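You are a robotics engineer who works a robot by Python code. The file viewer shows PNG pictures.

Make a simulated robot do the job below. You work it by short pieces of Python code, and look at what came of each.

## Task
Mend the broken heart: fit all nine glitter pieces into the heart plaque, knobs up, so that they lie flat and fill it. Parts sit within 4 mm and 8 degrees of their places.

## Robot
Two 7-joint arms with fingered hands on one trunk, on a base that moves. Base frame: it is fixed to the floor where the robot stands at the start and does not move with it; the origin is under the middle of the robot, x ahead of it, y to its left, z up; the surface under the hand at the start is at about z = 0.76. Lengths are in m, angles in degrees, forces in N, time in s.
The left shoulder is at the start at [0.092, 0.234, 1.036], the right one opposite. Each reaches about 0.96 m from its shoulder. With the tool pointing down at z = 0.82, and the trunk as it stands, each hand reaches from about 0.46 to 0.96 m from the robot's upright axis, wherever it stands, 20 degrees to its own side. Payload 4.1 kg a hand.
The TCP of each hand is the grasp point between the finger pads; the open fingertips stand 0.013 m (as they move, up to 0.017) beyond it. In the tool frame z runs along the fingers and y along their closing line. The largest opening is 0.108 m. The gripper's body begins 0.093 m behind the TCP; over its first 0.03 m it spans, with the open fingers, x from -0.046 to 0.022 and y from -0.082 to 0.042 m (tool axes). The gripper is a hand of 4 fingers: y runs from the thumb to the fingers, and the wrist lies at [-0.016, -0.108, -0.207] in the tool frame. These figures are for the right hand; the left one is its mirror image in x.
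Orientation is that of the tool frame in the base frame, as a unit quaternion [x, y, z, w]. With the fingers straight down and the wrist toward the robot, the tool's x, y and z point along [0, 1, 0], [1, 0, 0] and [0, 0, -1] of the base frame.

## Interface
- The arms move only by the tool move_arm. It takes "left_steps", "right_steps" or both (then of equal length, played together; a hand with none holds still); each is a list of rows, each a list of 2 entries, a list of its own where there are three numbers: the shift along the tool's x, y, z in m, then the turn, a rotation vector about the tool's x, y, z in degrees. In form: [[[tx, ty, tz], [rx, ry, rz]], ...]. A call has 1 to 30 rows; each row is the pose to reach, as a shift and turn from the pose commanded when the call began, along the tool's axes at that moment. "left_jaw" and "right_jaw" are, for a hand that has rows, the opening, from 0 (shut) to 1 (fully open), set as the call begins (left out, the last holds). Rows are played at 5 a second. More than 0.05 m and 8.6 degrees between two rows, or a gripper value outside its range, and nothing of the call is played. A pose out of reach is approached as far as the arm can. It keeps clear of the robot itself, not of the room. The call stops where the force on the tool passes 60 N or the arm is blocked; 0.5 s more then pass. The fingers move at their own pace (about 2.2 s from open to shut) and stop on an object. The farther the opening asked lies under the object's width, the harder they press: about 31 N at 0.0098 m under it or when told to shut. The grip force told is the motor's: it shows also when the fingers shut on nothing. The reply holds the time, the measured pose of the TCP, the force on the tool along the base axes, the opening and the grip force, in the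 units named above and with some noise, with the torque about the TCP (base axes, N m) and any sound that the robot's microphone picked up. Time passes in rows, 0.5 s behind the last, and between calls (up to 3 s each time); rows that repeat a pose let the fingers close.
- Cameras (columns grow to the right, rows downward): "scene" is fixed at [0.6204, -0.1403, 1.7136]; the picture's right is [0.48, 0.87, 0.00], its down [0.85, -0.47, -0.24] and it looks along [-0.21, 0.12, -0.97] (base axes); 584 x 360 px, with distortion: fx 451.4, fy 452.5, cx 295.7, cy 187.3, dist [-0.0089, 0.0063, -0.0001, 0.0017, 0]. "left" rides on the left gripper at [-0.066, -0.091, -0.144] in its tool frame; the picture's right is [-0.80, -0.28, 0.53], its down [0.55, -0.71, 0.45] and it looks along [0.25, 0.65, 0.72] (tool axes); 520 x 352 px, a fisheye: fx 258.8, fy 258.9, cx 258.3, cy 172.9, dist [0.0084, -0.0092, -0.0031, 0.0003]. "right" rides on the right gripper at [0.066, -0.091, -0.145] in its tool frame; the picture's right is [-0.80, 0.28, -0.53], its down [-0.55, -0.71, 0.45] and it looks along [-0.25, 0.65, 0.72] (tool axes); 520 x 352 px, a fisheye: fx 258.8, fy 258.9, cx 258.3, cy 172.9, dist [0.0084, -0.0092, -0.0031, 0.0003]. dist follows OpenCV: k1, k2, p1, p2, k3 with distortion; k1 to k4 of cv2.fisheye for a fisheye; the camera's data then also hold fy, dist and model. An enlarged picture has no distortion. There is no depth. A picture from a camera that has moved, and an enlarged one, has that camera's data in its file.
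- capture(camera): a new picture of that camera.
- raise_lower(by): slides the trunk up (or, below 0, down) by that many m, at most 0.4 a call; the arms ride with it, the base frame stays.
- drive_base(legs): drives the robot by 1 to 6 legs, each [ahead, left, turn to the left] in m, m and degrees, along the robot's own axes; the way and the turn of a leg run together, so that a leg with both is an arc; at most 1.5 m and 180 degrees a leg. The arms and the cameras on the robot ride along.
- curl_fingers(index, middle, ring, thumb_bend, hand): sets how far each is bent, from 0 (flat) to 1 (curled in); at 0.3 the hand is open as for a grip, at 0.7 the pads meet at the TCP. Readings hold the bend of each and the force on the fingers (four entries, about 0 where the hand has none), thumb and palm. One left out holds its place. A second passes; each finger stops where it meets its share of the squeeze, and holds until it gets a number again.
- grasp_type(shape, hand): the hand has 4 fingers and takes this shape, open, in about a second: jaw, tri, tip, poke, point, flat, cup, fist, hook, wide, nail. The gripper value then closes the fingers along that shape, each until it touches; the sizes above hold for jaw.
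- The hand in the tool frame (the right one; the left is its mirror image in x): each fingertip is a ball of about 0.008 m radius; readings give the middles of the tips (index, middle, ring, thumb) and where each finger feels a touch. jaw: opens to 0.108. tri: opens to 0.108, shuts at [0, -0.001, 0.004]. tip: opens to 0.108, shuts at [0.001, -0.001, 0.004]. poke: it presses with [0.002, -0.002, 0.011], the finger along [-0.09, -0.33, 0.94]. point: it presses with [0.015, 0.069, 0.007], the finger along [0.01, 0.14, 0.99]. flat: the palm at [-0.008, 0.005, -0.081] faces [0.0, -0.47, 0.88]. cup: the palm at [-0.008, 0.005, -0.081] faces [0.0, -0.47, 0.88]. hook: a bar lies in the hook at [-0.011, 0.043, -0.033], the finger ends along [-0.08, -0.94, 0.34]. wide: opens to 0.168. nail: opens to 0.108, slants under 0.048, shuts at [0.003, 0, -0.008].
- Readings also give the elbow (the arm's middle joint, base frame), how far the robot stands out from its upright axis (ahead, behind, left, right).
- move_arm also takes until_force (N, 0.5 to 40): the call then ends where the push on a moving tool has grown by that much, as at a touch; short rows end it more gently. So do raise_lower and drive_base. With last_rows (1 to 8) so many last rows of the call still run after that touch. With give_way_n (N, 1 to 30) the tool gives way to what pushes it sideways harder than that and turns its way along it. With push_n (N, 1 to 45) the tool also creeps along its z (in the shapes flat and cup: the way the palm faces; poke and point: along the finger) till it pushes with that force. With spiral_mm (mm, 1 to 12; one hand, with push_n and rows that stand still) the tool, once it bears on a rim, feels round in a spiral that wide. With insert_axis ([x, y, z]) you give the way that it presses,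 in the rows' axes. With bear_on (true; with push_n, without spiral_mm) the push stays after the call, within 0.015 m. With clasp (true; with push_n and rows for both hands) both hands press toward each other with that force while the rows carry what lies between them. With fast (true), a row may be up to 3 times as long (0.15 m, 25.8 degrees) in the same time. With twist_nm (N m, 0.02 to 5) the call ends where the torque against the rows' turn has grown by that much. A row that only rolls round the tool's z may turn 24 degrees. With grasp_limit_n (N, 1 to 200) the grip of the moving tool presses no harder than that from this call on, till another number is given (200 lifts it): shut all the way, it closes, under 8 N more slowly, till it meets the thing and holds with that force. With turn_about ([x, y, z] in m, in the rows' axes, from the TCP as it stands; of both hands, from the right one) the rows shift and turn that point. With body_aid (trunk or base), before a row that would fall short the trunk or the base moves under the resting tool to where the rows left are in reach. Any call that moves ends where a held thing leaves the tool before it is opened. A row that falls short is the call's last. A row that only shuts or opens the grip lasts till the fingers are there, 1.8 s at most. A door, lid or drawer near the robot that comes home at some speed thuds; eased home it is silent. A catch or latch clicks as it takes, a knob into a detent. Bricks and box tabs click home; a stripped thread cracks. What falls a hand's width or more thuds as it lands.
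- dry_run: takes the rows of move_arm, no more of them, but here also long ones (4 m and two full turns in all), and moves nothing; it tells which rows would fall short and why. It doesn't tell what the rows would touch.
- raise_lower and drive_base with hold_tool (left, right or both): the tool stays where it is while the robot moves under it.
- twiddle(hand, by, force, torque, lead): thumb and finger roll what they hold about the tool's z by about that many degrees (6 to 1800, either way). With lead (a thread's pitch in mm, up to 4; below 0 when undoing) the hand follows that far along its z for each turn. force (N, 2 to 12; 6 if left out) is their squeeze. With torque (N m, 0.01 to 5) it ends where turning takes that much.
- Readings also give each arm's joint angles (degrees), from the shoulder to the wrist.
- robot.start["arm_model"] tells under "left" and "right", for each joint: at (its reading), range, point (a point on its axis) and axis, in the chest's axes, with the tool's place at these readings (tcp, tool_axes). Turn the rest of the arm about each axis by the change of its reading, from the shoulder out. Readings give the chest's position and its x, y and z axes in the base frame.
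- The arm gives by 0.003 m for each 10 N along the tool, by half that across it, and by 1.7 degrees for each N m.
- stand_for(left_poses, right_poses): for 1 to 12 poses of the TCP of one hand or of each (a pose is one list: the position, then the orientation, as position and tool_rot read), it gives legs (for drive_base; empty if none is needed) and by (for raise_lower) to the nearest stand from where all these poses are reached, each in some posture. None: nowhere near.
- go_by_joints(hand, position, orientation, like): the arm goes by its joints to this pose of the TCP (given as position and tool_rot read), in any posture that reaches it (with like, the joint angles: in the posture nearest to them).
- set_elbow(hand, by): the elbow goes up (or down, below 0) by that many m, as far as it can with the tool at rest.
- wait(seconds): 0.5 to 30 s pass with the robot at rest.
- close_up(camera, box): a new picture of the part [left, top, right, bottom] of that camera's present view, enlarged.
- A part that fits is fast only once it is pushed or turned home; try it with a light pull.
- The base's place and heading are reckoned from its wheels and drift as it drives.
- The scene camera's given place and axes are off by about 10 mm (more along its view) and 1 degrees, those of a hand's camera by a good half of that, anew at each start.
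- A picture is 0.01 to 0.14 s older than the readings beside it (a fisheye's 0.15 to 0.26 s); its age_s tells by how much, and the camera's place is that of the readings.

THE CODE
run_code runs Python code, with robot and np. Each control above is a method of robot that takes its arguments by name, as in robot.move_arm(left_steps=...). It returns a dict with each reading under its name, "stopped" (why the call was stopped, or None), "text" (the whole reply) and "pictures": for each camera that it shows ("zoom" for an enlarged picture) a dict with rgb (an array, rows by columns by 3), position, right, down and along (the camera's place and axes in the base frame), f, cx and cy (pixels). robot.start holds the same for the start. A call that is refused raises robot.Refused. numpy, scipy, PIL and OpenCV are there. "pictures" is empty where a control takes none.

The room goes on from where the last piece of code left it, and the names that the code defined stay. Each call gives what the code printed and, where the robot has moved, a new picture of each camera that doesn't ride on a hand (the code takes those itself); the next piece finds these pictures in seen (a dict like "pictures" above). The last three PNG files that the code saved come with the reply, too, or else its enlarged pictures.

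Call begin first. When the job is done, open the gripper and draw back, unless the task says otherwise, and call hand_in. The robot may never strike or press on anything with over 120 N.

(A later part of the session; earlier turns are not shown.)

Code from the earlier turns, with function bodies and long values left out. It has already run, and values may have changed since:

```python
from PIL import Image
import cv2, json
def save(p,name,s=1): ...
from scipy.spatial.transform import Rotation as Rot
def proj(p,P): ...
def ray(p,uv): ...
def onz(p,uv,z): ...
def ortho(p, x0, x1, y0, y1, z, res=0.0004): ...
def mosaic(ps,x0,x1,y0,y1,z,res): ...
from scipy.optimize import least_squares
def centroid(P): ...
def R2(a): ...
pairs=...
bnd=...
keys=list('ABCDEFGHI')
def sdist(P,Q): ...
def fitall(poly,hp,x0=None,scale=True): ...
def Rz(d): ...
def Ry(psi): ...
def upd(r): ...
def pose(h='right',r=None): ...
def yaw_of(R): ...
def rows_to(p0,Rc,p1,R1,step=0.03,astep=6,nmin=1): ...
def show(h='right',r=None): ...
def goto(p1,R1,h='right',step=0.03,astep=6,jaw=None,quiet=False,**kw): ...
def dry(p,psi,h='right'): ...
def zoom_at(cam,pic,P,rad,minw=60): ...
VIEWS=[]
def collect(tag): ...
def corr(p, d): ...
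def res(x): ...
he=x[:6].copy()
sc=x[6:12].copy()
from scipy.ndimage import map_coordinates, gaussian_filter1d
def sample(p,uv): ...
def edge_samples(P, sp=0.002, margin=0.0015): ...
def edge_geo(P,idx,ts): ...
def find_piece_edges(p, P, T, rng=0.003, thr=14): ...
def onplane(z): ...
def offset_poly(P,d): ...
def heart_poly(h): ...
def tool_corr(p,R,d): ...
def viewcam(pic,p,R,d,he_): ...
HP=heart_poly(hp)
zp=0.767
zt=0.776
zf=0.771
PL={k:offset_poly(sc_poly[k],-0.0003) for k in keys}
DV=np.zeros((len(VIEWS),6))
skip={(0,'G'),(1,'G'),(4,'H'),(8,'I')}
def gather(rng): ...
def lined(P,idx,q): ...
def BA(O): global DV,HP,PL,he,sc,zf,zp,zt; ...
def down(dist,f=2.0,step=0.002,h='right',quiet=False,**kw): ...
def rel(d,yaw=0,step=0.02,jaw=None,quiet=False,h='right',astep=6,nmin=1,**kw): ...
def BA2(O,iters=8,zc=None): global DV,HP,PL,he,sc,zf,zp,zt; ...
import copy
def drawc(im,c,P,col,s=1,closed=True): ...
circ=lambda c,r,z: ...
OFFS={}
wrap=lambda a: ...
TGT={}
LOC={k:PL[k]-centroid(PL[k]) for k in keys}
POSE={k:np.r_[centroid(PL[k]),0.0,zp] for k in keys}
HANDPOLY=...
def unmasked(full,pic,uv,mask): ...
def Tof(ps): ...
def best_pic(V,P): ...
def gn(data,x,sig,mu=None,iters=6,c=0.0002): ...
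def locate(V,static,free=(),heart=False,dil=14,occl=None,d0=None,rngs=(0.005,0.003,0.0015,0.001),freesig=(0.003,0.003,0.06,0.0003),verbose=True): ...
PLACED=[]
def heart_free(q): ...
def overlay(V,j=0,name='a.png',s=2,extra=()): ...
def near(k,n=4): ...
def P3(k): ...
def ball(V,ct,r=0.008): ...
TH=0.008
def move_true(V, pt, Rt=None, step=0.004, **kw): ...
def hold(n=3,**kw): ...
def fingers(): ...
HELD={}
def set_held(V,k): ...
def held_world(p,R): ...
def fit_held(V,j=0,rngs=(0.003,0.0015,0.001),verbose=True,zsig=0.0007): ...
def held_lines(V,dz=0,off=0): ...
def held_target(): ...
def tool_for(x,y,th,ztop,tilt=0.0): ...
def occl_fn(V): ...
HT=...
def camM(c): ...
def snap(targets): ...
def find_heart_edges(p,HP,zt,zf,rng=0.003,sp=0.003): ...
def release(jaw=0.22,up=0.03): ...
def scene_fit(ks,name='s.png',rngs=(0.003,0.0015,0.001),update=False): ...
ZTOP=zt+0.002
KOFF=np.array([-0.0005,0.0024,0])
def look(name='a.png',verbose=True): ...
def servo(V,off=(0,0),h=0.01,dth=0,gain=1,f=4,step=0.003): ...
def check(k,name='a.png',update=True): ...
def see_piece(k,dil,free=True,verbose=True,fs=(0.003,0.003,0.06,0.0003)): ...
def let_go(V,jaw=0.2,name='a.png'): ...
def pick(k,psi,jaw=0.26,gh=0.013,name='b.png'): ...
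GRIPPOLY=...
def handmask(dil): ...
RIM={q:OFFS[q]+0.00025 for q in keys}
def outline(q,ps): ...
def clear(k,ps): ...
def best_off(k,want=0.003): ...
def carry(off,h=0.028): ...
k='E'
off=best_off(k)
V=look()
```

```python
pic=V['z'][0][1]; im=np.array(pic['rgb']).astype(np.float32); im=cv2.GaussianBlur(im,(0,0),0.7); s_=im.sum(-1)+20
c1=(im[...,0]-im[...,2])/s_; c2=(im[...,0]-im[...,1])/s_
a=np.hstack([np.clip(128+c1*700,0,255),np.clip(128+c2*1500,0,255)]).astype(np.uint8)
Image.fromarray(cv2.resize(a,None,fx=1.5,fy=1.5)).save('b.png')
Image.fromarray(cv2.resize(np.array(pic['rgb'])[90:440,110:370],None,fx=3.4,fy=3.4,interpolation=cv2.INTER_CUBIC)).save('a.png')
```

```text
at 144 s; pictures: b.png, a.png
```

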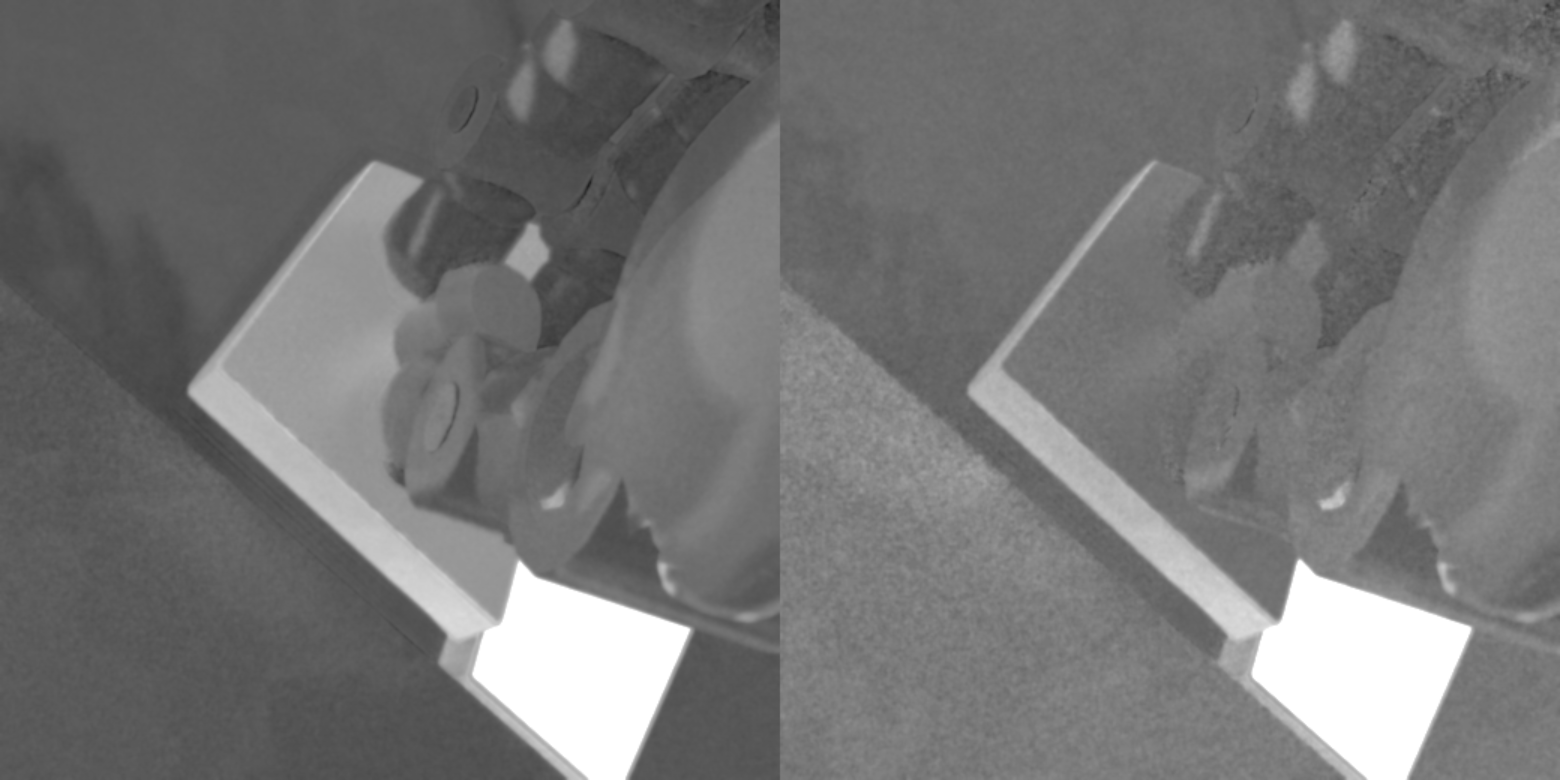

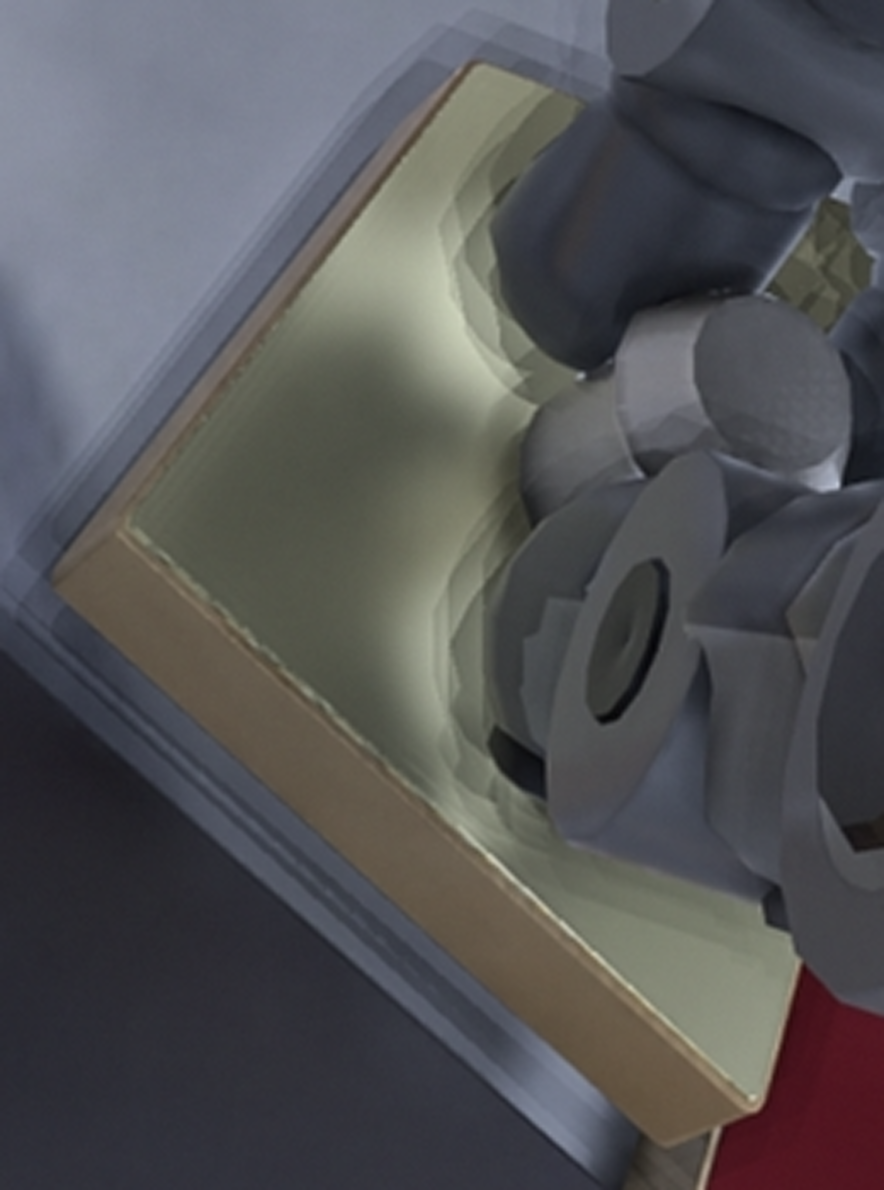

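```python
find_lum=find_piece_edges
def chroma(a):
    s_=a.sum(-1)+20; return np.stack([(a[...,0]-a[...,2])/s_,2*(a[...,0]-a[...,1])/s_],-1)
def find_piece_edges(p,P,T,rng=0.003,thr=0.03,last=False):
    idx,ts=edge_samples(P); q,n=edge_geo(P,idx,ts); tg=np.c_[n[:,1],-n[:,0]]
    ss=np.arange(-rng-0.0004,rng+0.0004,0.00005); pr=0
    for o in (-0.0006,-0.0003,0,0.0003,0.0006):
        pr=pr+sample(p,proj(p,T((q+o*tg)[:,None]+ss[None,:,None]*n[:,None])))/5
    out=[]
    for j in range(len(idx)):
        a=pr[j]
        if np.isnan(a).any(): continue
        a=gaussian_filter1d(a,2,axis=0)
        if a[:8].max()>248: continue
        f=chroma(a); g=np.linalg.norm(f[10:]-f[:-10],axis=1)
        if last:   # tan -> anything bluer
            g=(f[:-10]-f[10:])[:,0]*(f[:-10,0]>0.03); m=[g.argmax()-1] if g.max()>0.05 and 0<g.argmax()<len(g)-1 else []
        else: m=np.where((g[1:-1]>max(thr,0.3*g.max()))&(g[1:-1]>=g[:-2])&(g[1:-1]>=g[2:]))[0]
        if len(m)==0: continue
        s_=ss[m[0]+1+5]
        out.append((idx[j],*proj(p,T(q[j]+s_*n[j])),s_,*a[:10].mean(0)))
    return np.array(out).reshape(-1,7)
C0={k:centroid(PL[k]) for k in keys}; PL_old=copy.deepcopy(PL); bak=(he.copy(),sc.copy(),zp,zt,zf,HP.copy(),DV.copy())
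def refit_shape(k,obs):
    # obs: list of (camera, pose); edges get an offset and a slope each, vertices follow
    P=LOC[k].copy()
    for rng in (0.0015,0.001):
        E=[];Q=[]
        for c,ps,fn in obs:
            e=find_piece_edges(c,P,Tof(ps),rng)
            if fn is not None and len(e): e=e[fn(e[:,1:3])]
            if len(e): E.append(e[:,0].astype(int)); Q.append((onz(c,e[:,1:3],ps[3])[:,:2]-ps[:2])@R2(ps[2]))
        E=np.concatenate(E); Q=np.vstack(Q); P0=P.copy()
        def data(x): return lined(offset_poly(P0,x[0])+x[1:].reshape(-1,2),E,Q)
        x,r,sd=gn(data,np.zeros(1+P.size),np.r_[0.001,np.full(P.size,0.0005)])
        P=offset_poly(P0,x[0])+x[1:].reshape(-1,2)
    idx,ts=edge_samples(P); q,n=edge_geo(P,idx,ts); d=lined(LOC[k],idx,q)
    print(k,'n',len(r),'med %.3f'%(np.median(abs(r))*1000),'change mean %.2f sd %.2f'%(d.mean()*1000,d.std()*1000)); return P,d.mean()
NEW={}
for q in 'DEFGHI':
    obs=[(viewcam(v['z'][q],v['p'],v['R'],DV[i],he),np.r_[C0[q],0,zp],None) for i,v in enumerate(VIEWS) if q in v['z'] and (i,q) not in skip]
    NEW[q]=refit_shape(q,obs)
```

```text
D n 261 med 0.040 change mean -0.16 sd 0.02
E n 373 med 0.106 change mean 0.01 sd 0.26
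F n 255 med 0.047 change mean -0.10 sd 0.16
G n 174 med 0.003 change mean -0.11 sd 0.01
H n 464 med 0.093 change mean 0.01 sd 0.27
I n 332 med 0.090 change mean -0.02 sd 0.18
at 144 s; pictures: none, as the robot has not moved
```

```python
for q in NEW: LOC[q]=NEW[q][0]
A_=[];B_=[]
for q in 'DEFGHI':
    a_=[];b_=[]
    for i,v in enumerate(VIEWS):
        if q in v['z'] and (i,q) not in skip:
            c=viewcam(v['z'][q],v['p'],v['R'],DV[i],he); ps=np.r_[C0[q],0,zp-TH]
            e=find_piece_edges(c,LOC[q],Tof(ps),0.002,last=True); idx=e[:,0].astype(int)
            w=onz(c,e[:,1:3],zp-TH); d=lined(LOC[q],idx,w[:,:2]-ps[:2]); _,n=edge_geo(LOC[q],idx,np.zeros(len(idx)))
            sl=((c['position'][:2]-w[:,:2])*n).sum(1)/(c['position'][2]-w[:,2])
            m=sl>0.1; a_+=list(sl[m]); b_+=list(d[m])
    a_=np.array(a_);b_=np.array(b_)
    x,r,sd=gn(lambda x:b_-x[0]-x[1]*a_,np.zeros(2),np.array([.01,.01])); print(q,len(a_),'rim, dTH',(x*1000).round(2),'med',(np.median(abs(r))*1000).round(2),'slopes',a_.min().round(2),a_.max().round(2))
```

```text
D 46 rim, dTH [-0.16 -6.84] med 0.02 slopes 0.15 0.22
E 51 rim, dTH [0.68 1.07] med 0.04 slopes 0.14 0.41
F 62 rim, dTH [0.61 0.92] med 0.03 slopes 0.12 0.75
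G 31 rim, dTH [-4.16 10.78] med 0.02 slopes 0.22 0.49
H 82 rim, dTH [0.49 1.64] med 0.1 slopes 0.1 0.65
I 91 rim, dTH [0.58 0.89] med 0.11 slopes 0.14 0.94
at 144 s; pictures: none, as the robot has not moved
```

```python
TH=0.009; ZTOP=0.7957
RIM={q:0.0006 for q in keys}; RIM['A']=0.0005; RIM['B']=0.0001; RIM['C']=0.0001
def reassemble():
    OUT={q:offset_poly(LOC[q],RIM[q]) for q in keys}
    x0=np.r_[np.array([TGT[q] for q in keys]).ravel(),0.002,0.001,1]
    s,T=fitall(OUT,HP,x0,scale=False); print('gaps',(s.x[27:29]*1000).round(2),'rms',np.sqrt(np.mean(s.fun**2)).round(3))
    out={}
    for i,q in enumerate(keys):
        t_=s.x[3*i:3*i+3].copy(); t_[:2]-=R2(t_[2])@centroid(OUT[q]); out[q]=t_
        print(q,((t_-TGT[q])*[1000,1000,57.3]).round(2),end=' ')
    print(); return out
TG_new=reassemble()
def fit_held(V,j=0,rngs=(0.003,0.0015,0.001),verbose=True,zsig=0.0007):
    k=HELD['k']; pic=V['z'][j][1]; c=corr(pic,he); p,R=V['p'],V['R']; mask=handmask(2)
    x=np.r_[HELD['t']-HELD['t0'],Rot.from_matrix(HELD['R']@HELD['R0'].T).as_rotvec(),0]
    def W_(x): return p+R@(HELD['t0']+x[:3]),R@Rot.from_rotvec(x[3:6]).as_matrix()@HELD['R0']
    PB=offset_poly(LOC[k],RIM[k])
    for rng in rngs:
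        t,M=W_(x); e=find_piece_edges(c,LOC[k],lambda q:t+q@M[:,:2].T,rng); e=e[unmasked(V['full'],pic,e[:,1:3],mask)]
        b=find_piece_edges(c,PB,lambda q:t-TH*M[:,2]+q@M[:,:2].T,min(rng,0.001),last=True)
        if len(b):
            b=b[unmasked(V['full'],pic,b[:,1:3],mask)]; q0,n=edge_geo(PB,b[:,0].astype(int),np.full(len(b),0.5)); o=(c['position']-t)@M
            b=b[((o[:2]-q0)*n).sum(1)/o[2]>0.2]
        if rng>0.002 or t[2]-TH<ZTOP-0.001 and np.hypot(*(t[:2]-[0.62,0.135]))<0.1: b=b[:0]
        d=ray(c,e[:,1:3]); idx=e[:,0].astype(int); db=ray(c,b[:,1:3]); ib=b[:,0].astype(int)
        def data(x):
            t,M=W_(x); o=(c['position']-t)@M; dd=d@M; q=o-dd*(o[2]/dd[:,2:3]); dd=db@M; qb=o-dd*((o[2]+TH)/dd[:,2:3])
            return np.r_[lined(LOC[k],idx,q[:,:2])-HELD['off']-x[6],lined(PB,ib,qb[:,:2])-HELD['off']-x[6]]
        x,r,sd=gn(data,x,np.r_[.003,.003,zsig,.03,.03,.1,.0001],c=max(0.0002,rng/6))
    HELD['t']=HELD['t0']+x[:3]; HELD['R']=Rot.from_rotvec(x[3:6]).as_matrix()@HELD['R0']; V['he']=np.vstack([e,b])
    if verbose: print(' held',(x*np.r_[[1000]*3,[57.3]*3,1000]).round(2),'sd',(sd*np.r_[[1000]*3,[57.3]*3,1000]).round(1)[:6],len(e),len(b),int((abs(r)<0.0003).sum()))
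HELD['off']=0.0
V=look(); print(clear(k,V['piece']))
```

```text
gaps [2.05 0.4 ] rms 0.163
A [0.23 0.43 0.15] B [0.17 0.51 0.19] C [ 0.64 -0.59  0.77] D [-0.26 -0.11  0.14] E [ 0.18 -0.14  0.09] F [ 0.27 -0.06  0.53] G [0.21 0.07 0.18] H [-0.18 -0.74  0.62] I [0.57 0.03 0.1 ] 
 held [ 0.42 -0.17 -0.12  1.75 -0.28 -1.92  0.01] sd [0.2 0.3 0.7 0.7 0.9 0.4] 42 22 61
 d [ 2.34 -0.68 -0.19 -0.01  0.07  0.11] n 213 | err mm,deg [ 2.99 -1.08 -1.09] above floor 11.1 tilt [ 1.2 -1. ]
{'wall': np.float64(0.0016560597128525843), 'D': np.float64(0.003311982254715211)}
at 144 s; pictures: scene, a.png
```

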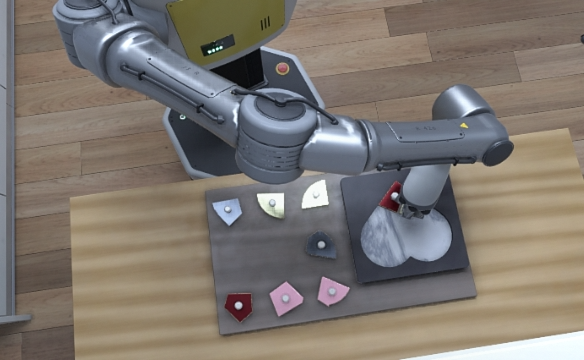

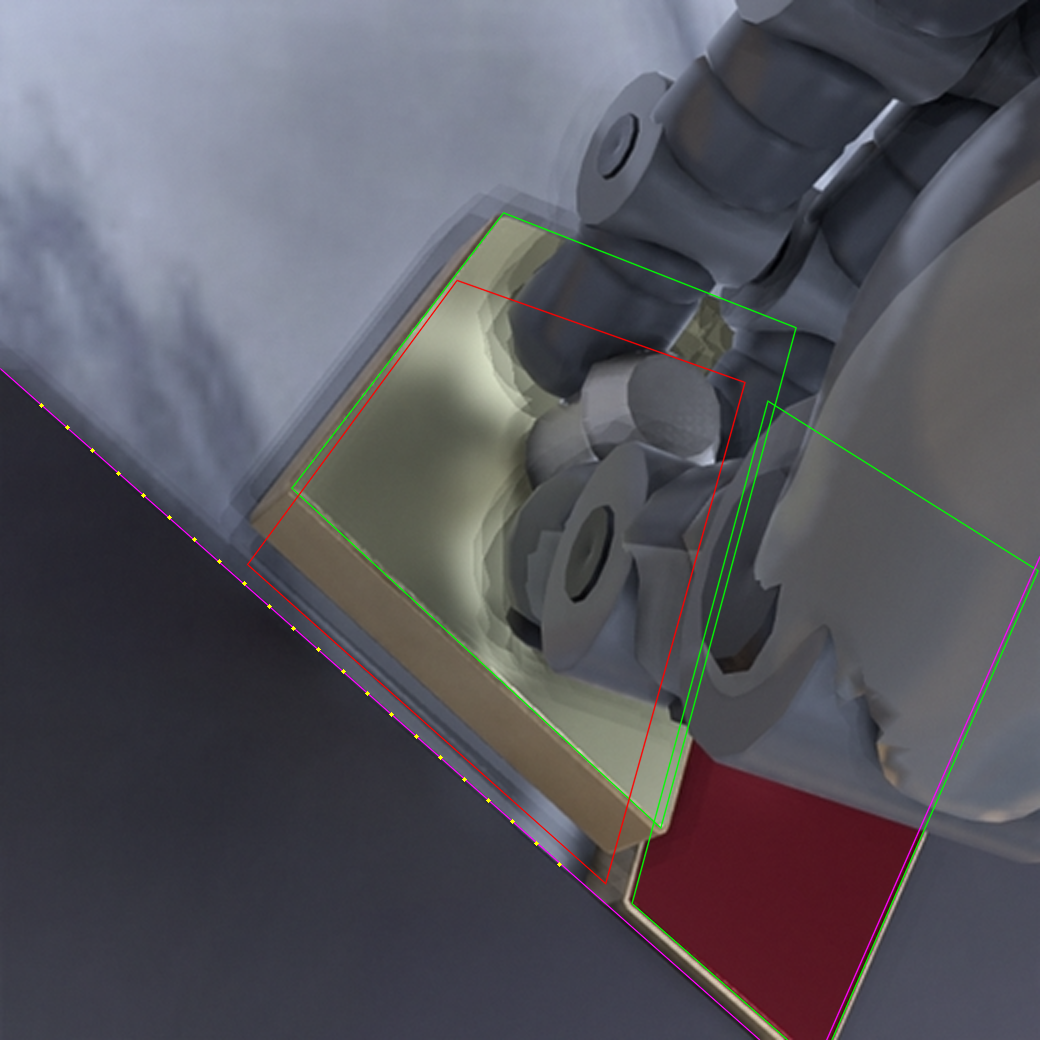

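```python
for q in keys: TGT[q]=0.4*TGT[q]+0.6*TG_new[q]
def cl(V): print('  clear',{q:round(float(v)*1000,1) for q,v in clear(HELD['k'],V['piece']).items()})
def seat(V,off,fin=(0,0)):
    r=servo(V,off,0.0015,step=0.002); V=look(None); cl(V)
    if r['stopped'] or V['h']>0.004: print('NOT DOWN'); V=look(); return V,False
    for it in range(4):
        e=V['err']-np.r_[np.array(fin)*1000,0]
        if np.hypot(*e[:2])<0.45 and abs(e[2])<0.6 and V['h']<0.0012: break
        r=servo(V,fin,0.0006,step=0.001,f=3,gain=0.9); V=look(None); cl(V)
        if r['stopped']: break
    return V,True
V,ok=seat(V,off)
if ok: V=let_go(V)
```

```text
right p [0.5768 0.1667 0.8096] yaw -51.9 tilt [ 0.  -0.1] F [0.1, 0.8, 0.4] open 0.0031 gf 7.4 stop None
 held [ 0.4   0.11 -0.11  0.35 -0.18 -2.13  0.02] sd [0.2 0.5 0.7 1.7 1.  0.5] 42 0 40
 d [ 1.99 -0.05 -0.65 -0.04 -0.05  0.06] n 160 | err mm,deg [ 3.2  -2.5  -0.08] above floor 0.9 tilt [ 0.2 -0.1]
  clear {'wall': 3.6, 'D': 2.9}
right p [0.5731 0.1672 0.8086] yaw -51.9 tilt [ 0.1 -0.1] F [0.5, -1.4, 0.0] open 0.0033 gf 6.7 stop None
 held [ 0.36  0.28 -0.09  0.32 -0.03 -3.01  0.01] sd [0.2 0.5 0.7 1.7 1.  0.5] 42 0 40
 d [ 1.5   0.05 -0.27 -0.02  0.03 -0.01] n 158 | err mm,deg [ 0.47 -0.43  0.73] above floor 1.0 tilt [ 0.1 -0.1]
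  clear {'wall': 0.5, 'D': 1.8}
right p [0.5728 0.1675 0.8081] yaw -51.9 tilt [ 0.2 -0.3] F [0.8, -1.5, 0.2] open 0.0034 gf 8.8 stop stopped in row 1 (right hand): the force on the tool changed by as much as was asked; the commanded pose now lies on the row's line, as far along as the tool got
 held [ 0.49  0.56 -0.12  0.61 -0.41 -3.81  0.02] sd [0.2 0.4 0.7 1.  1.  0.4] 42 0 40
 d [ 3.13  1.5  -1.02 -0.01 -0.01 -0.01] n 158 | err mm,deg [ 0.15 -0.56  1.54] above floor 0.7 tilt [0.6 0.2]
  clear {'wall': 0.2, 'D': 1.0}
  tips [[0.0104, 0.0178, 0.0045], [-0.0095, 0.0189, 0.0034], [-0.027, -0.0079, -0.0594], [-0.0009, -0.0189, 0.003]] ff [0.0, 0.1, 0.0, 0.1, 0.0, 0.0] touch None open 0.0229 gf 0.0
right p [0.5728 0.1687 0.8378] yaw -52.1 tilt [ 0.1 -0.3] F [0.8, 1.3, -0.1] open 0.0229 gf 0.0 stop None
  D n 19 err [-0.27  0.22 -0.13] dz -0.12 off 0.09
  E n 45 err [-0.31 -0.74  1.25] dz 0.01 off 0.22
  heart n 124 [ 2.47  0.43 -0.57  0.    0.02 -0.06]
at 155 s; pictures: scene, a.png
```

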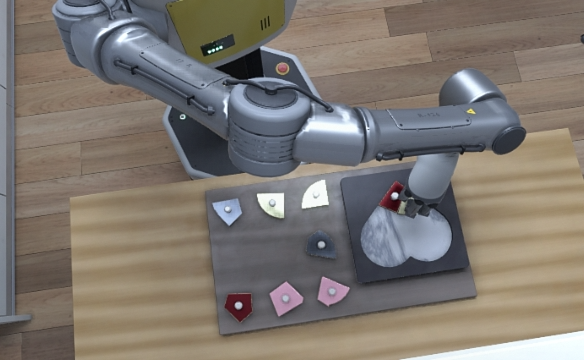

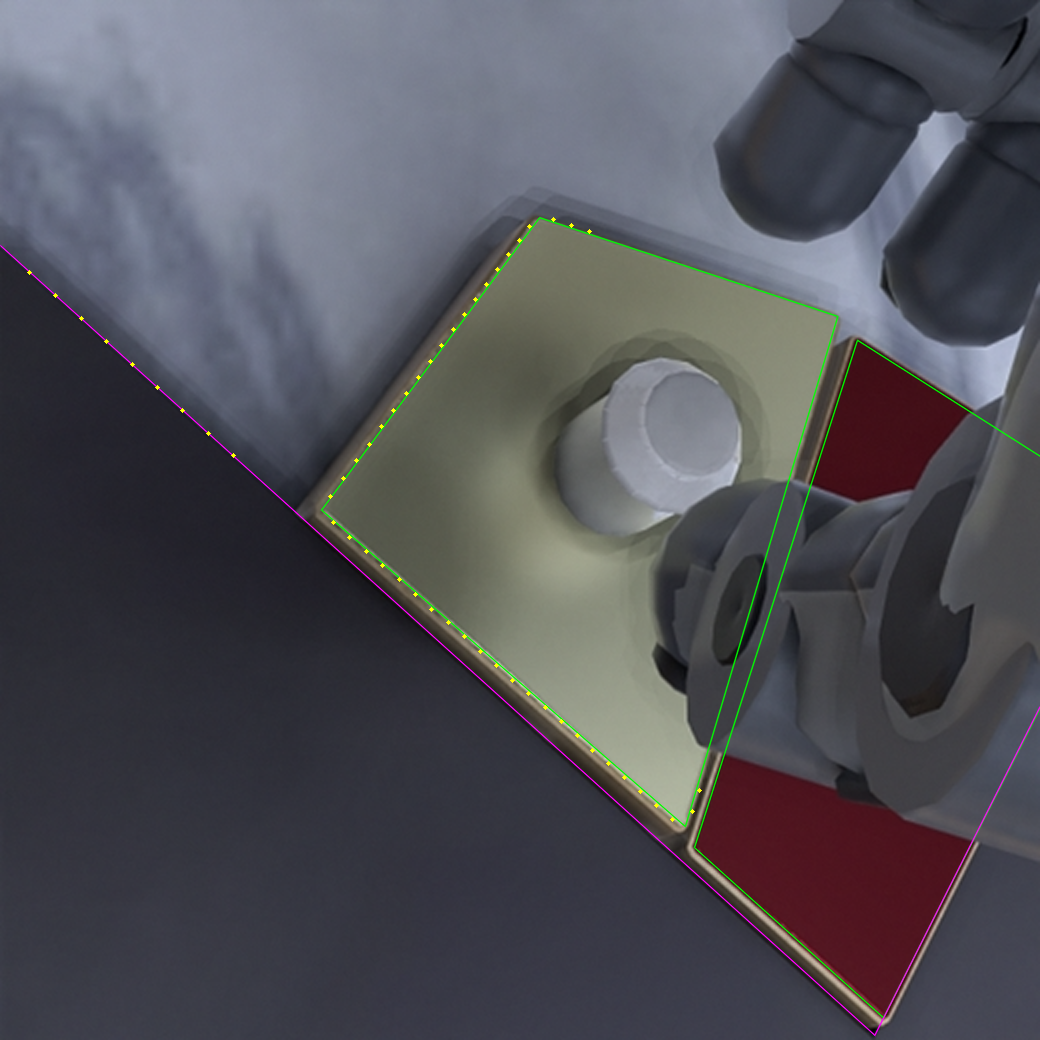

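```python
OBS={q:[] for q in 'ABC'}; VV=[]
goto([0.52,0.0,0.87],Ry(-10),quiet=True)
for p,psi in [([0.50,-0.12,0.845],15),([0.49,-0.21,0.84],25),([0.45,-0.2,0.85],-15),([0.43,-0.15,0.85],-55)]:
    goto(p,Ry(psi))
    ks=[q for q in keys if q not in PLACED]
    V=snap([(P3(q),0.05) for q in ks]+HT); locate(V,ks,heart=True,dil=10); VV.append(V)
    for q in 'ABC':
        pic=best_pic(V,POSE[q])
        if pic is not None:
            OBS[q].append((viewcam(pic,V['p'],V['R'],V['d'],he),V['new'][q],(lambda V,pic:lambda uv:unmasked(V['full'],pic,uv,handmask(10)))(V,pic)))
    print({q:round(V['off'][q]*1000,2) for q in V['off']})
for q in 'ABC': NEW[q]=refit_shape(q,OBS[q])
tl=[]
for q in 'ABC':
    row=[]
    for c,ps,_ in OBS[q][:4]:
        im,_=ortho(c,ps[0]-.05,ps[0]+.05,ps[1]-.05,ps[1]+.05,ps[3],0.0003); im=im[:333,:333].copy(); P=Tof(ps)(NEW[q][0])
        cv2.polylines(im,[(np.c_[ps[1]+.05-P[:,1],ps[0]+.05-P[:,0]]/0.0003*16).astype(np.int32)],True,(255,0,0),1,cv2.LINE_AA,4); row.append(im)
    while len(row)<4: row.append(np.zeros((333,333,3),np.uint8))
    tl.append(np.hstack(row))
Image.fromarray(np.vstack(tl)).save('w.png')
```

```text
right p [ 0.4994 -0.1206  0.843 ] yaw 15.1 tilt [-0.1  0.2] F [-0.5, 0.2, -0.3] open 0.0229 gf 0.0 stop None
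 d [ 0.41  0.81 -0.41 -0.03  0.02  0.11] sd [0.13 0.09 0.16 0.02 0.04 0.02] [('B', 87, 84), ('C', 66, 63), ('F', 85, 85), ('G', 19, 19), ('I', 54, 51), ('heart', 7, 6), ('heart', 53, 51), ('heart', 37, 35), ('heart', 43, 41), ('heart', 38, 35), ('heart', 21, 18)]
{'B': np.float64(-0.0), 'C': np.float64(0.01), 'F': np.float64(0.08), 'G': np.float64(-0.06), 'H': np.float64(0.0), 'I': np.float64(0.18)}
right p [ 0.4918 -0.2104  0.8403] yaw 24.7 tilt [ 0.1 -0.1] F [0.1, -0.6, 1.0] open 0.0229 gf 0.1 stop None
 d [-0.03  0.33 -0.39  0.07  0.07  0.05] sd [0.14 0.12 0.22 0.04 0.04 0.02] [('A', 86, 86), ('B', 48, 48), ('C', 63, 60), ('F', 85, 85), ('H', 41, 41), ('I', 78, 68), ('heart', 12, 12), ('heart', 55, 54), ('heart', 46, 43)]
{'A': np.float64(0.17), 'B': np.float64(-0.03), 'C': np.float64(-0.03), 'F': np.float64(0.08), 'G': np.float64(0.0), 'H': np.float64(-0.09), 'I': np.float64(0.09)}
right p [ 0.4481 -0.1986  0.8483] yaw -15.2 tilt [0.1 0.2] F [0.3, 0.4, 0.6] open 0.0229 gf 0.0 stop None
 d [ 0.66  0.63  1.16  0.01 -0.08  0.11] sd [0.13 0.12 0.23 0.04 0.06 0.03] [('A', 86, 86), ('B', 82, 74), ('F', 85, 85), ('G', 40, 40), ('H', 91, 78), ('I', 79, 75), ('heart', 4, 4), ('heart', 53, 50)]
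{'A': np.float64(0.17), 'B': np.float64(0.05), 'F': np.float64(0.06), 'G': np.float64(0.06), 'H': np.float64(0.12), 'I': np.float64(0.11)}
right p [ 0.4297 -0.1503  0.8509] yaw -54.8 tilt [-0.  -0.3] F [0.1, 0.7, 0.1] open 0.0229 gf 0.0 stop None
 d [ 2.05 -0.58 -0.31 -0.15 -0.14  0.18] sd [0.15 0.18 0.3  0.07 0.09 0.04] [('A', 26, 26), ('B', 87, 81), ('F', 85, 85), ('G', 82, 80), ('H', 95, 81), ('I', 80, 72)]
{'A': np.float64(0.1), 'B': np.float64(0.02), 'F': np.float64(0.04), 'G': np.float64(0.05), 'H': np.float64(0.23), 'I': np.float64(0.08)}
A n 198 med 0.010 change mean 0.17 sd 0.05
B n 304 med 0.046 change mean 0.01 sd 0.03
C n 129 med 0.037 change mean 0.03 sd 0.11
at 166 s; pictures: scene, w.png
```

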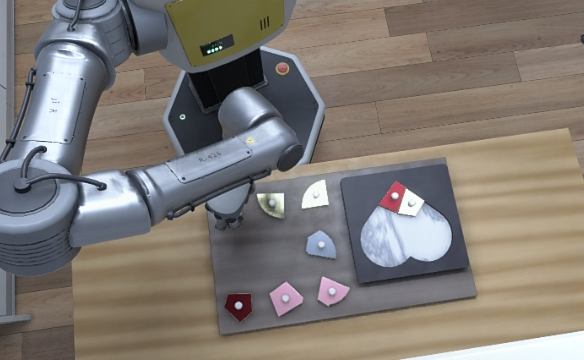

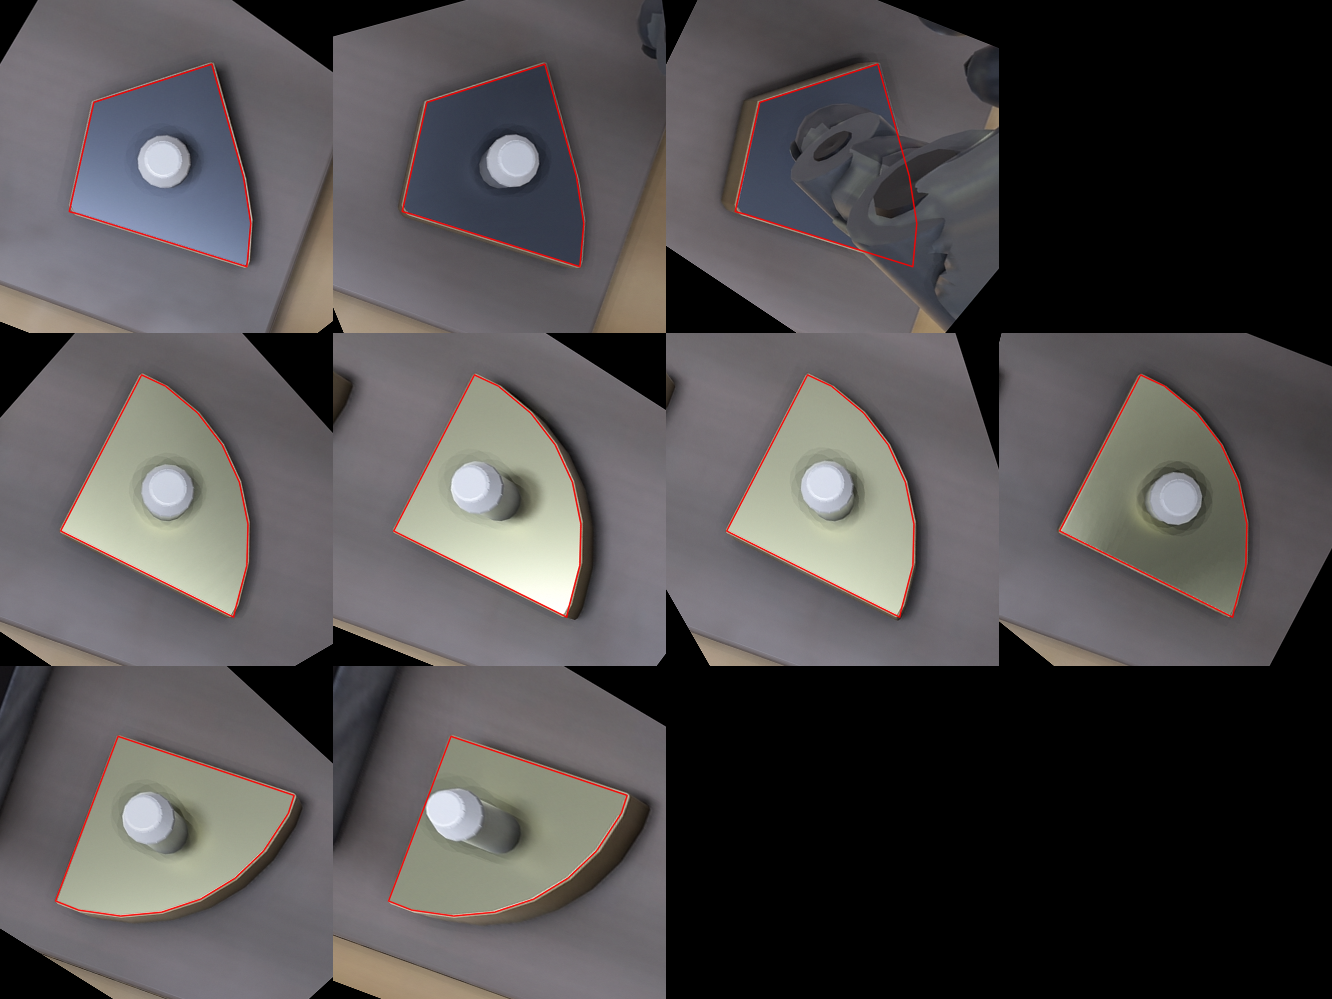

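```python
for q in 'ABC': LOC[q]=NEW[q][0]; RIM[q]=0.0006
TG_new=reassemble()
for q in keys: TGT[q]=TG_new[q]
V=pick('A',-68)
```

```text
gaps [1.06 0.97] rms 0.109
A [-0.42 -0.82  0.04] B [-0.74 -0.67 -0.11] C [0.34 0.83 0.35] D [ 0.7  -0.22  0.01] E [ 0.25 -0.89  0.02] F [-0.42  0.68  0.46] G [-0.1  -0.11 -0.07] H [0.27 0.44 0.09] I [-0.8  -0.28 -0.17] 
right p [ 0.4068 -0.1724  0.8158] yaw -68.0 tilt [-0.4 -0.2] F [0.9, 0.7, 0.3] open 0.0275 gf 0.0 stop None
right p [ 0.4074 -0.1729  0.7983] yaw -68.0 tilt [-0.4 -0.2] F [0.6, 0.5, -0.9] open 0.0275 gf 0.1 stop None
  pre-grip err [-0.06  0.09  2.39]
right p [ 0.4057 -0.1744  0.7954] yaw -68.0 tilt [-0.4 -0.2] F [-0.1, 1.2, -0.3] open 0.0275 gf 0.0 stop None
right p [ 0.4044 -0.1735  0.7929] yaw -68.1 tilt [-0.3 -0.2] F [0.1, -0.1, 1.5] open 0.0062 gf 7.4 stop stopped in row 5 (right hand): the force on the tool changed by as much as was asked; the commanded pose now lies on the row's line, as far along as the tool got
  tips [[0.0085, 0.0111, 0.0045], [-0.01, 0.007, 0.0047], [-0.0279, -0.0053, -0.0711], [0.0013, -0.0114, 0.0028]] ff [5.8, 3.1, 0.0, 0.0, 6.0, 0.1] touch [[0.0059, 0.009, 0.0051], [-0.0045, 0.0046, 0.0026], None, [0.0021, -0.0066, 0.002]] open 0.0062 gf 7.4
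 d [ 0.55  0.86 -0.19 -0.05  0.02  0.06] sd [0.15 0.19 0.46 0.1  0.11 0.05] [('B', 87, 79), ('G', 80, 79), ('H', 89, 78), ('A', 40, 40)]
  moved A [ 0.65  0.43 -2.68  0.02] off 0.14
  in hand [ 0.7   2.85 11.19]
at 177 s; pictures: scene, b.png
```

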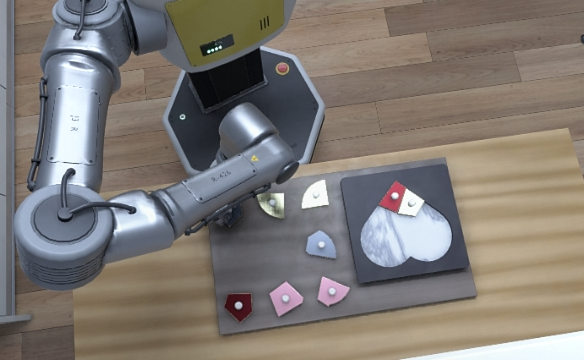

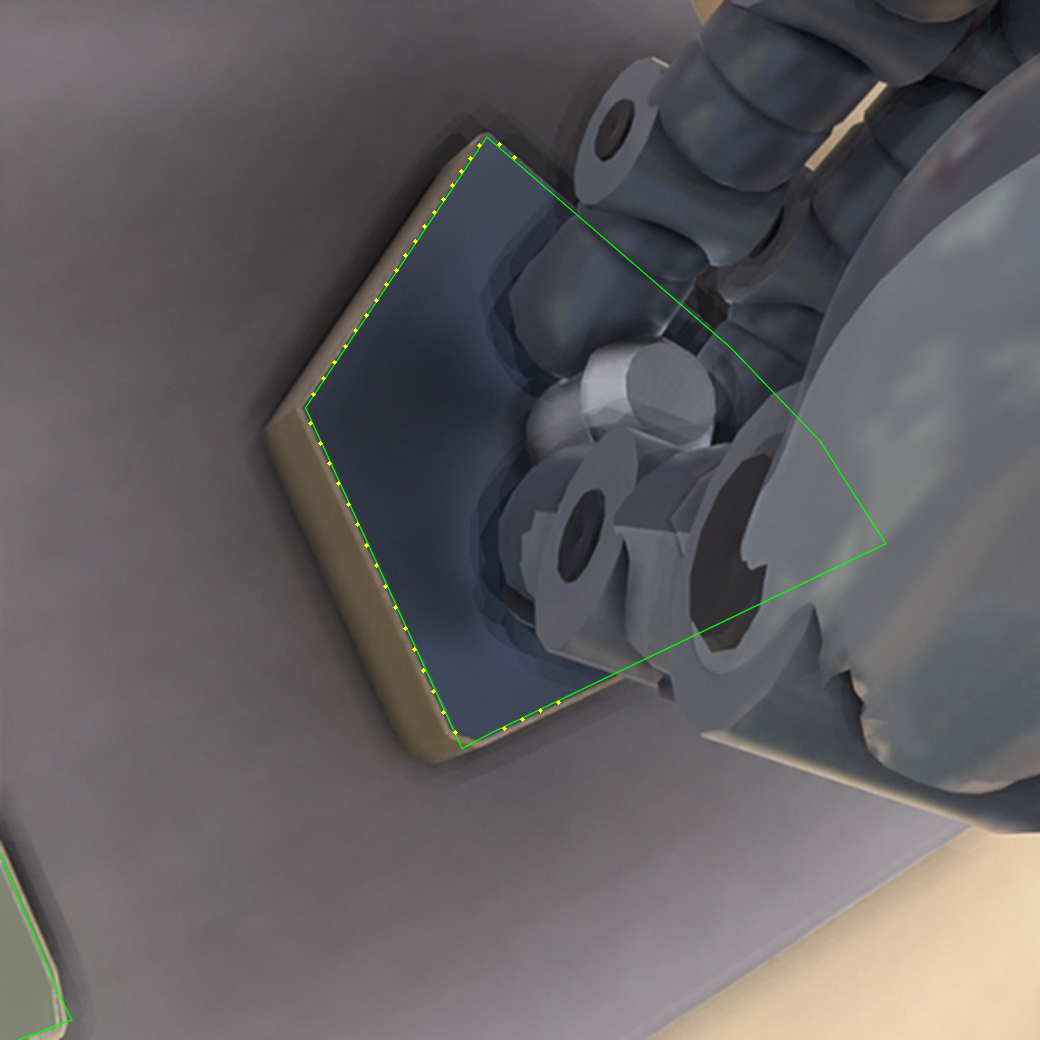

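```python
NOM=copy.deepcopy(TG_new)
def push_targets(wall=0.0003):
    hp_=offset_poly(HP,-(0.00097-wall)); OUT={q:offset_poly(LOC[q],RIM[q]) for q in keys}
    def place(x): return {q:OUT[q]@R2(x[3*i+2]).T+x[3*i:3*i+2] for i,q in enumerate(keys)}
    x0=np.r_[np.array([NOM[q] for q in keys]).ravel(),0.002]
    def res(x):
        T=place(x); r=[]
        for a,i,b,j in pairs:
            A=T[a];B=T[b]; a0,a1=A[i],A[(i+1)%len(A)]; b0,b1=B[j],B[(j+1)%len(B)]
            e=(a1-a0)+(b0-b1); e/=np.linalg.norm(e); n=np.array([-e[1],e[0]]); r+=[(b1-a0)@n-x[27],(b0-a1)@n-x[27]]
        for q,ii in bnd.items(): r+=list(sdist(T[q][ii],HP)-wall)
        return np.r_[np.array(r)*1000,(x-x0)[2:27:3]*57.3]
    s=least_squares(res,x0,x_scale=np.r_[np.tile([.001,.001,.03],9),.001]); print('gap',s.x[27])
    return {q:s.x[3*i:3*i+3] for i,q in enumerate(keys)}
TGT=push_targets(0.00035)
for q in keys: print(q,((TGT[q]-NOM[q])*[1000,1000,57.3]).round(2), (np.r_[POSE[q][:2]-NOM[q][:2],POSE[q][2]-NOM[q][2]]*[1000,1000,57.3]).round(2) if q in PLACED else '')
def park(xy,psi):
    k=HELD['k']; rel([0,0,0.03],step=0.007,quiet=True); p,R=pose(); rel([0,0,0.85-p[2]],quiet=True)
    Rw=Ry(psi); p1=np.r_[xy,zp]-Rw@HELD['t']
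    r=goto(np.r_[p1[:2],0.85],Rw,step=0.02,astep=4,quiet=True); assert r['stopped'] is None
    goto(p1+[0,0,0.005],Rw,step=0.008,until_force=4); down(0.009,2.5,0.0006)
    t,M=held_world(*pose()); POSE[k]=np.r_[t[:2],np.arctan2(M[1,0],M[0,0]),zp]; HELD.clear()
    release(0.26,0.025)
    V=see_piece(k,10,True,fs=(0.004,0.004,0.1,0.0002)); POSE[k]=np.r_[V['new'][k][:3],zp]; overlay(V); print(POSE[k],np.degrees(POSE[k][2]))
    rel([0,0,0.025],quiet=True)
park((0.52,-0.168),28)
```

```text
gap 0.0016562274549286819
A [ 0.05  0.69 -0.01] 
B [0.57 0.52 0.03] 
C [-0.06 -0.75  0.04] 
D [-0.8   0.12  0.01] [-1.25  0.39  0.01]
E [-0.4   0.47  0.01] [-0.57  0.15  1.23]
F [ 0.53 -0.46 -0.05] 
G [0.1  0.06 0.01] 
H [-0.32 -0.35 -0.01] 
I [ 0.7  -0.06  0.09] 
right p [ 0.5188 -0.1693  0.7988] yaw 27.9 tilt [-0.3  0.2] F [0.3, -0.6, -0.1] open 0.0037 gf 6.8 stop None
right p [ 0.5179 -0.1695  0.7945] yaw 27.9 tilt [-0.3  0.2] F [0.7, -1.2, 2.4] open 0.0045 gf 8.9 stop stopped in row 11 (right hand): the force on the tool changed by as much as was asked; the commanded pose now lies on the row's line, as far along as the tool got
  tips [[0.0095, 0.0221, 0.0037], [-0.0103, 0.0204, 0.0046], [-0.0263, -0.0075, -0.06], [-0.0014, -0.0223, 0.0024]] ff [0.0, 0.1, 0.1, 0.0, 0.2, 0.0] touch None open 0.03 gf 0.0
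right p [ 0.5179 -0.1687  0.8179] yaw 27.9 tilt [-0.3  0.2] F [-0.4, -1.2, 0.6] open 0.0299 gf 0.1 stop None
 d [ 0.58  0.03 -1.44  0.05  0.11  0.14] sd [0.15 0.15 0.21 0.04 0.04 0.03] [('G', 5, 5), ('B', 68, 59), ('F', 85, 85), ('I', 78, 67), ('C', 63, 63), ('A', 41, 40), ('heart', 9, 9), ('heart', 54, 53), ('heart', 35, 34)]
  moved A [-1.34 -0.2  -1.43  0.  ] off 0.05
[ 0.5186862  -0.16771519  1.60214577  0.78241232] 91.79619081746566
at 196 s; pictures: scene, a.png
```

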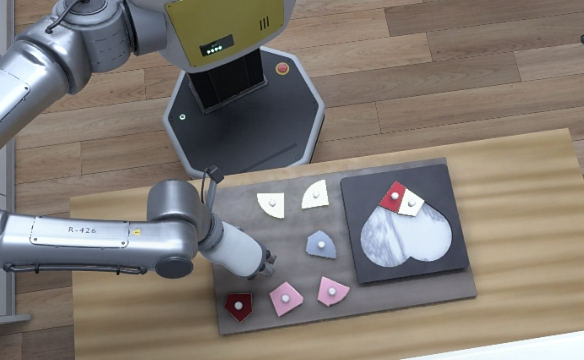

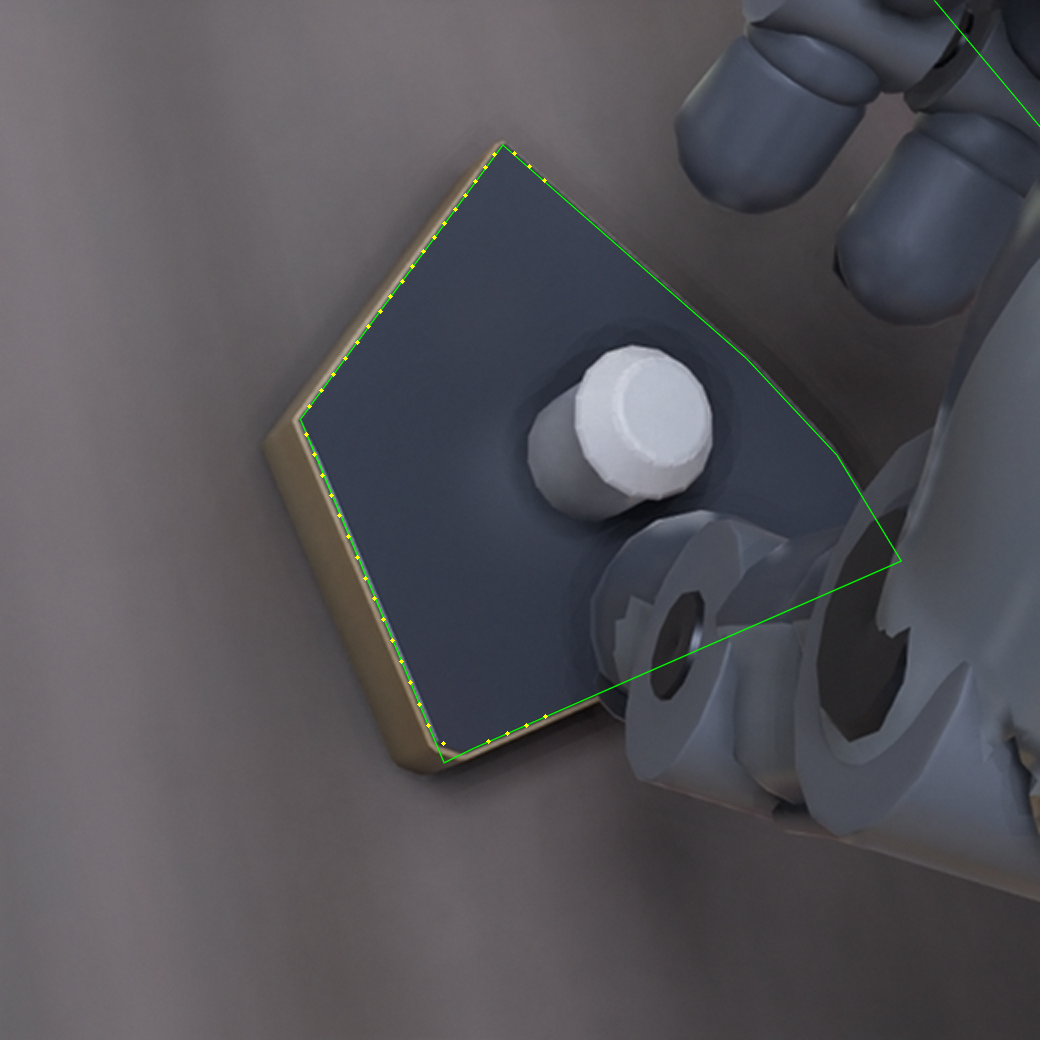

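```python
def isect(a,b,c,d):
    t=np.linalg.solve(np.c_[b-a,c-d],c-a)[0]; return a+t*(b-a)
P=LOC['A'].copy(); print((P*1000).round(1)); X=isect(P[4],P[5],P[0],P[6])
u=lambda a:a/np.linalg.norm(a)
P[5]=X+0.0019*u(P[4]-X); P[6]=X+0.0019*u(P[0]-X); LOC['A']=P
print((LOC['I']*1000).round(1))
k='A'; V=pick('A',-60)
off=best_off(k); V=carry(off)
servo(V,off,0.011); V=look(); cl(V)
```

```text
[[ 19.4  22. ]
 [ 30.9 -13.4]
 [ -2.7 -22.9]
 [-16.9 -25.1]
 [-29.9 -23.9]
 [-14.2  26.3]
 [-13.3  29.4]]
[[ 10.9  35.7]
 [ 15.   30.5]
 [ 19.9  19.8]
 [ 22.4   8.1]
 [ 22.3  -4.4]
 [ 19.6 -15.6]
 [ 22.8 -16.3]
 [ 23.4 -17.9]
 [ -0.6 -31.4]
 [-34.5  -2.7]
 [-32.9   0.4]]
right p [ 0.517  -0.1668  0.8199] yaw -59.7 tilt [0.3 0.1] F [-0.1, 0.0, -0.1] open 0.0299 gf 0.0 stop None
right p [ 0.5178 -0.1647  0.7984] yaw -59.9 tilt [-0.1 -0.4] F [-0.2, -0.7, -0.2] open 0.0299 gf 0.1 stop None
  pre-grip err [-0.02  0.37  2.99]
right p [ 0.5179 -0.1636  0.7956] yaw -59.9 tilt [-0.1 -0.3] F [-0.4, -0.2, -0.5] open 0.0299 gf 0.1 stop None
right p [ 0.5179 -0.1646  0.7949] yaw -59.9 tilt [-0.  -0.4] F [0.4, -0.3, 2.1] open 0.006 gf 8.0 stop stopped in row 7 (right hand): the force on the tool changed by as much as was asked; the commanded pose now lies on the row's line, as far along as the tool got
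  tips [[0.0108, 0.0086, 0.0046], [-0.0103, 0.0044, 0.0023], [-0.0264, -0.004, -0.0706], [0.001, -0.0124, 0.0022]] ff [7.0, 1.9, 0.0, 0.0, 6.4, 0.1] touch [[0.0062, 0.0074, 0.0062], [-0.0045, 0.0029, 0.0019], None, [0.0022, -0.0081, 0.0022]] open 0.006 gf 8.0
 d [ 2.53 -0.3  -0.23 -0.06 -0.05  0.17] sd [0.12 0.16 0.31 0.1  0.14 0.06] [('G', 65, 64), ('H', 95, 70), ('F', 85, 85), ('I', 83, 78), ('A', 40, 40)]
  moved A [0.86 1.54 0.98 0.01] off 0.12
  in hand [ 0.7   1.17 10.9 ]
  offset [ 3.5 -3.5] {'wall': np.float64(3.3), 'E': np.float64(3.0)}
right p [0.6249 0.1813 0.8354] yaw 37.2 tilt [-0.2 -0.2] F [-0.1, 0.1, 0.5] open 0.0021 gf 7.3 stop None
  tips [[0.0099, 0.008, 0.0056], [-0.0102, 0.0051, 0.0056], [-0.0264, -0.004, -0.0706], [-0.0003, -0.0119, 0.003]] ff [4.6, 2.5, 0.0, 0.1, 7.3, 0.0] touch [[0.0074, 0.0048, 0.0025], [-0.0051, 0.003, 0.0034], None, [0.0024, -0.0085, 0.0029]] open 0.0021 gf 7.3
 held [ 0.39 -0.52  0.12  1.38 -0.47 -0.6  -0.02] sd [0.2 0.3 0.6 0.8 0.9 0.4] 42 18 60
 d [ 0.59 -0.21 -0.32  0.11 -0.06  0.01] n 207 | err mm,deg [ 4.17 -5.51  0.61] above floor 26.5 tilt [1.4 1.3]
right p [0.6246 0.1846 0.8193] yaw 36.7 tilt [-0.3 -0.1] F [-0.6, -0.1, -0.4] open 0.0021 gf 7.6 stop None
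 held [ 0.37 -0.61  0.11  1.6  -0.49 -0.6  -0.02] sd [0.2 0.3 0.6 0.8 0.9 0.4] 43 18 61
 d [-0.64  0.47 -0.48 -0.05 -0.03  0.15] n 220 | err mm,deg [ 3.06 -3.42  0.12] above floor 11.2 tilt [1.7 1.6]
  clear {'wall': 3.2, 'E': 2.7}
at 223 s; pictures: scene, b.png, a.png
```

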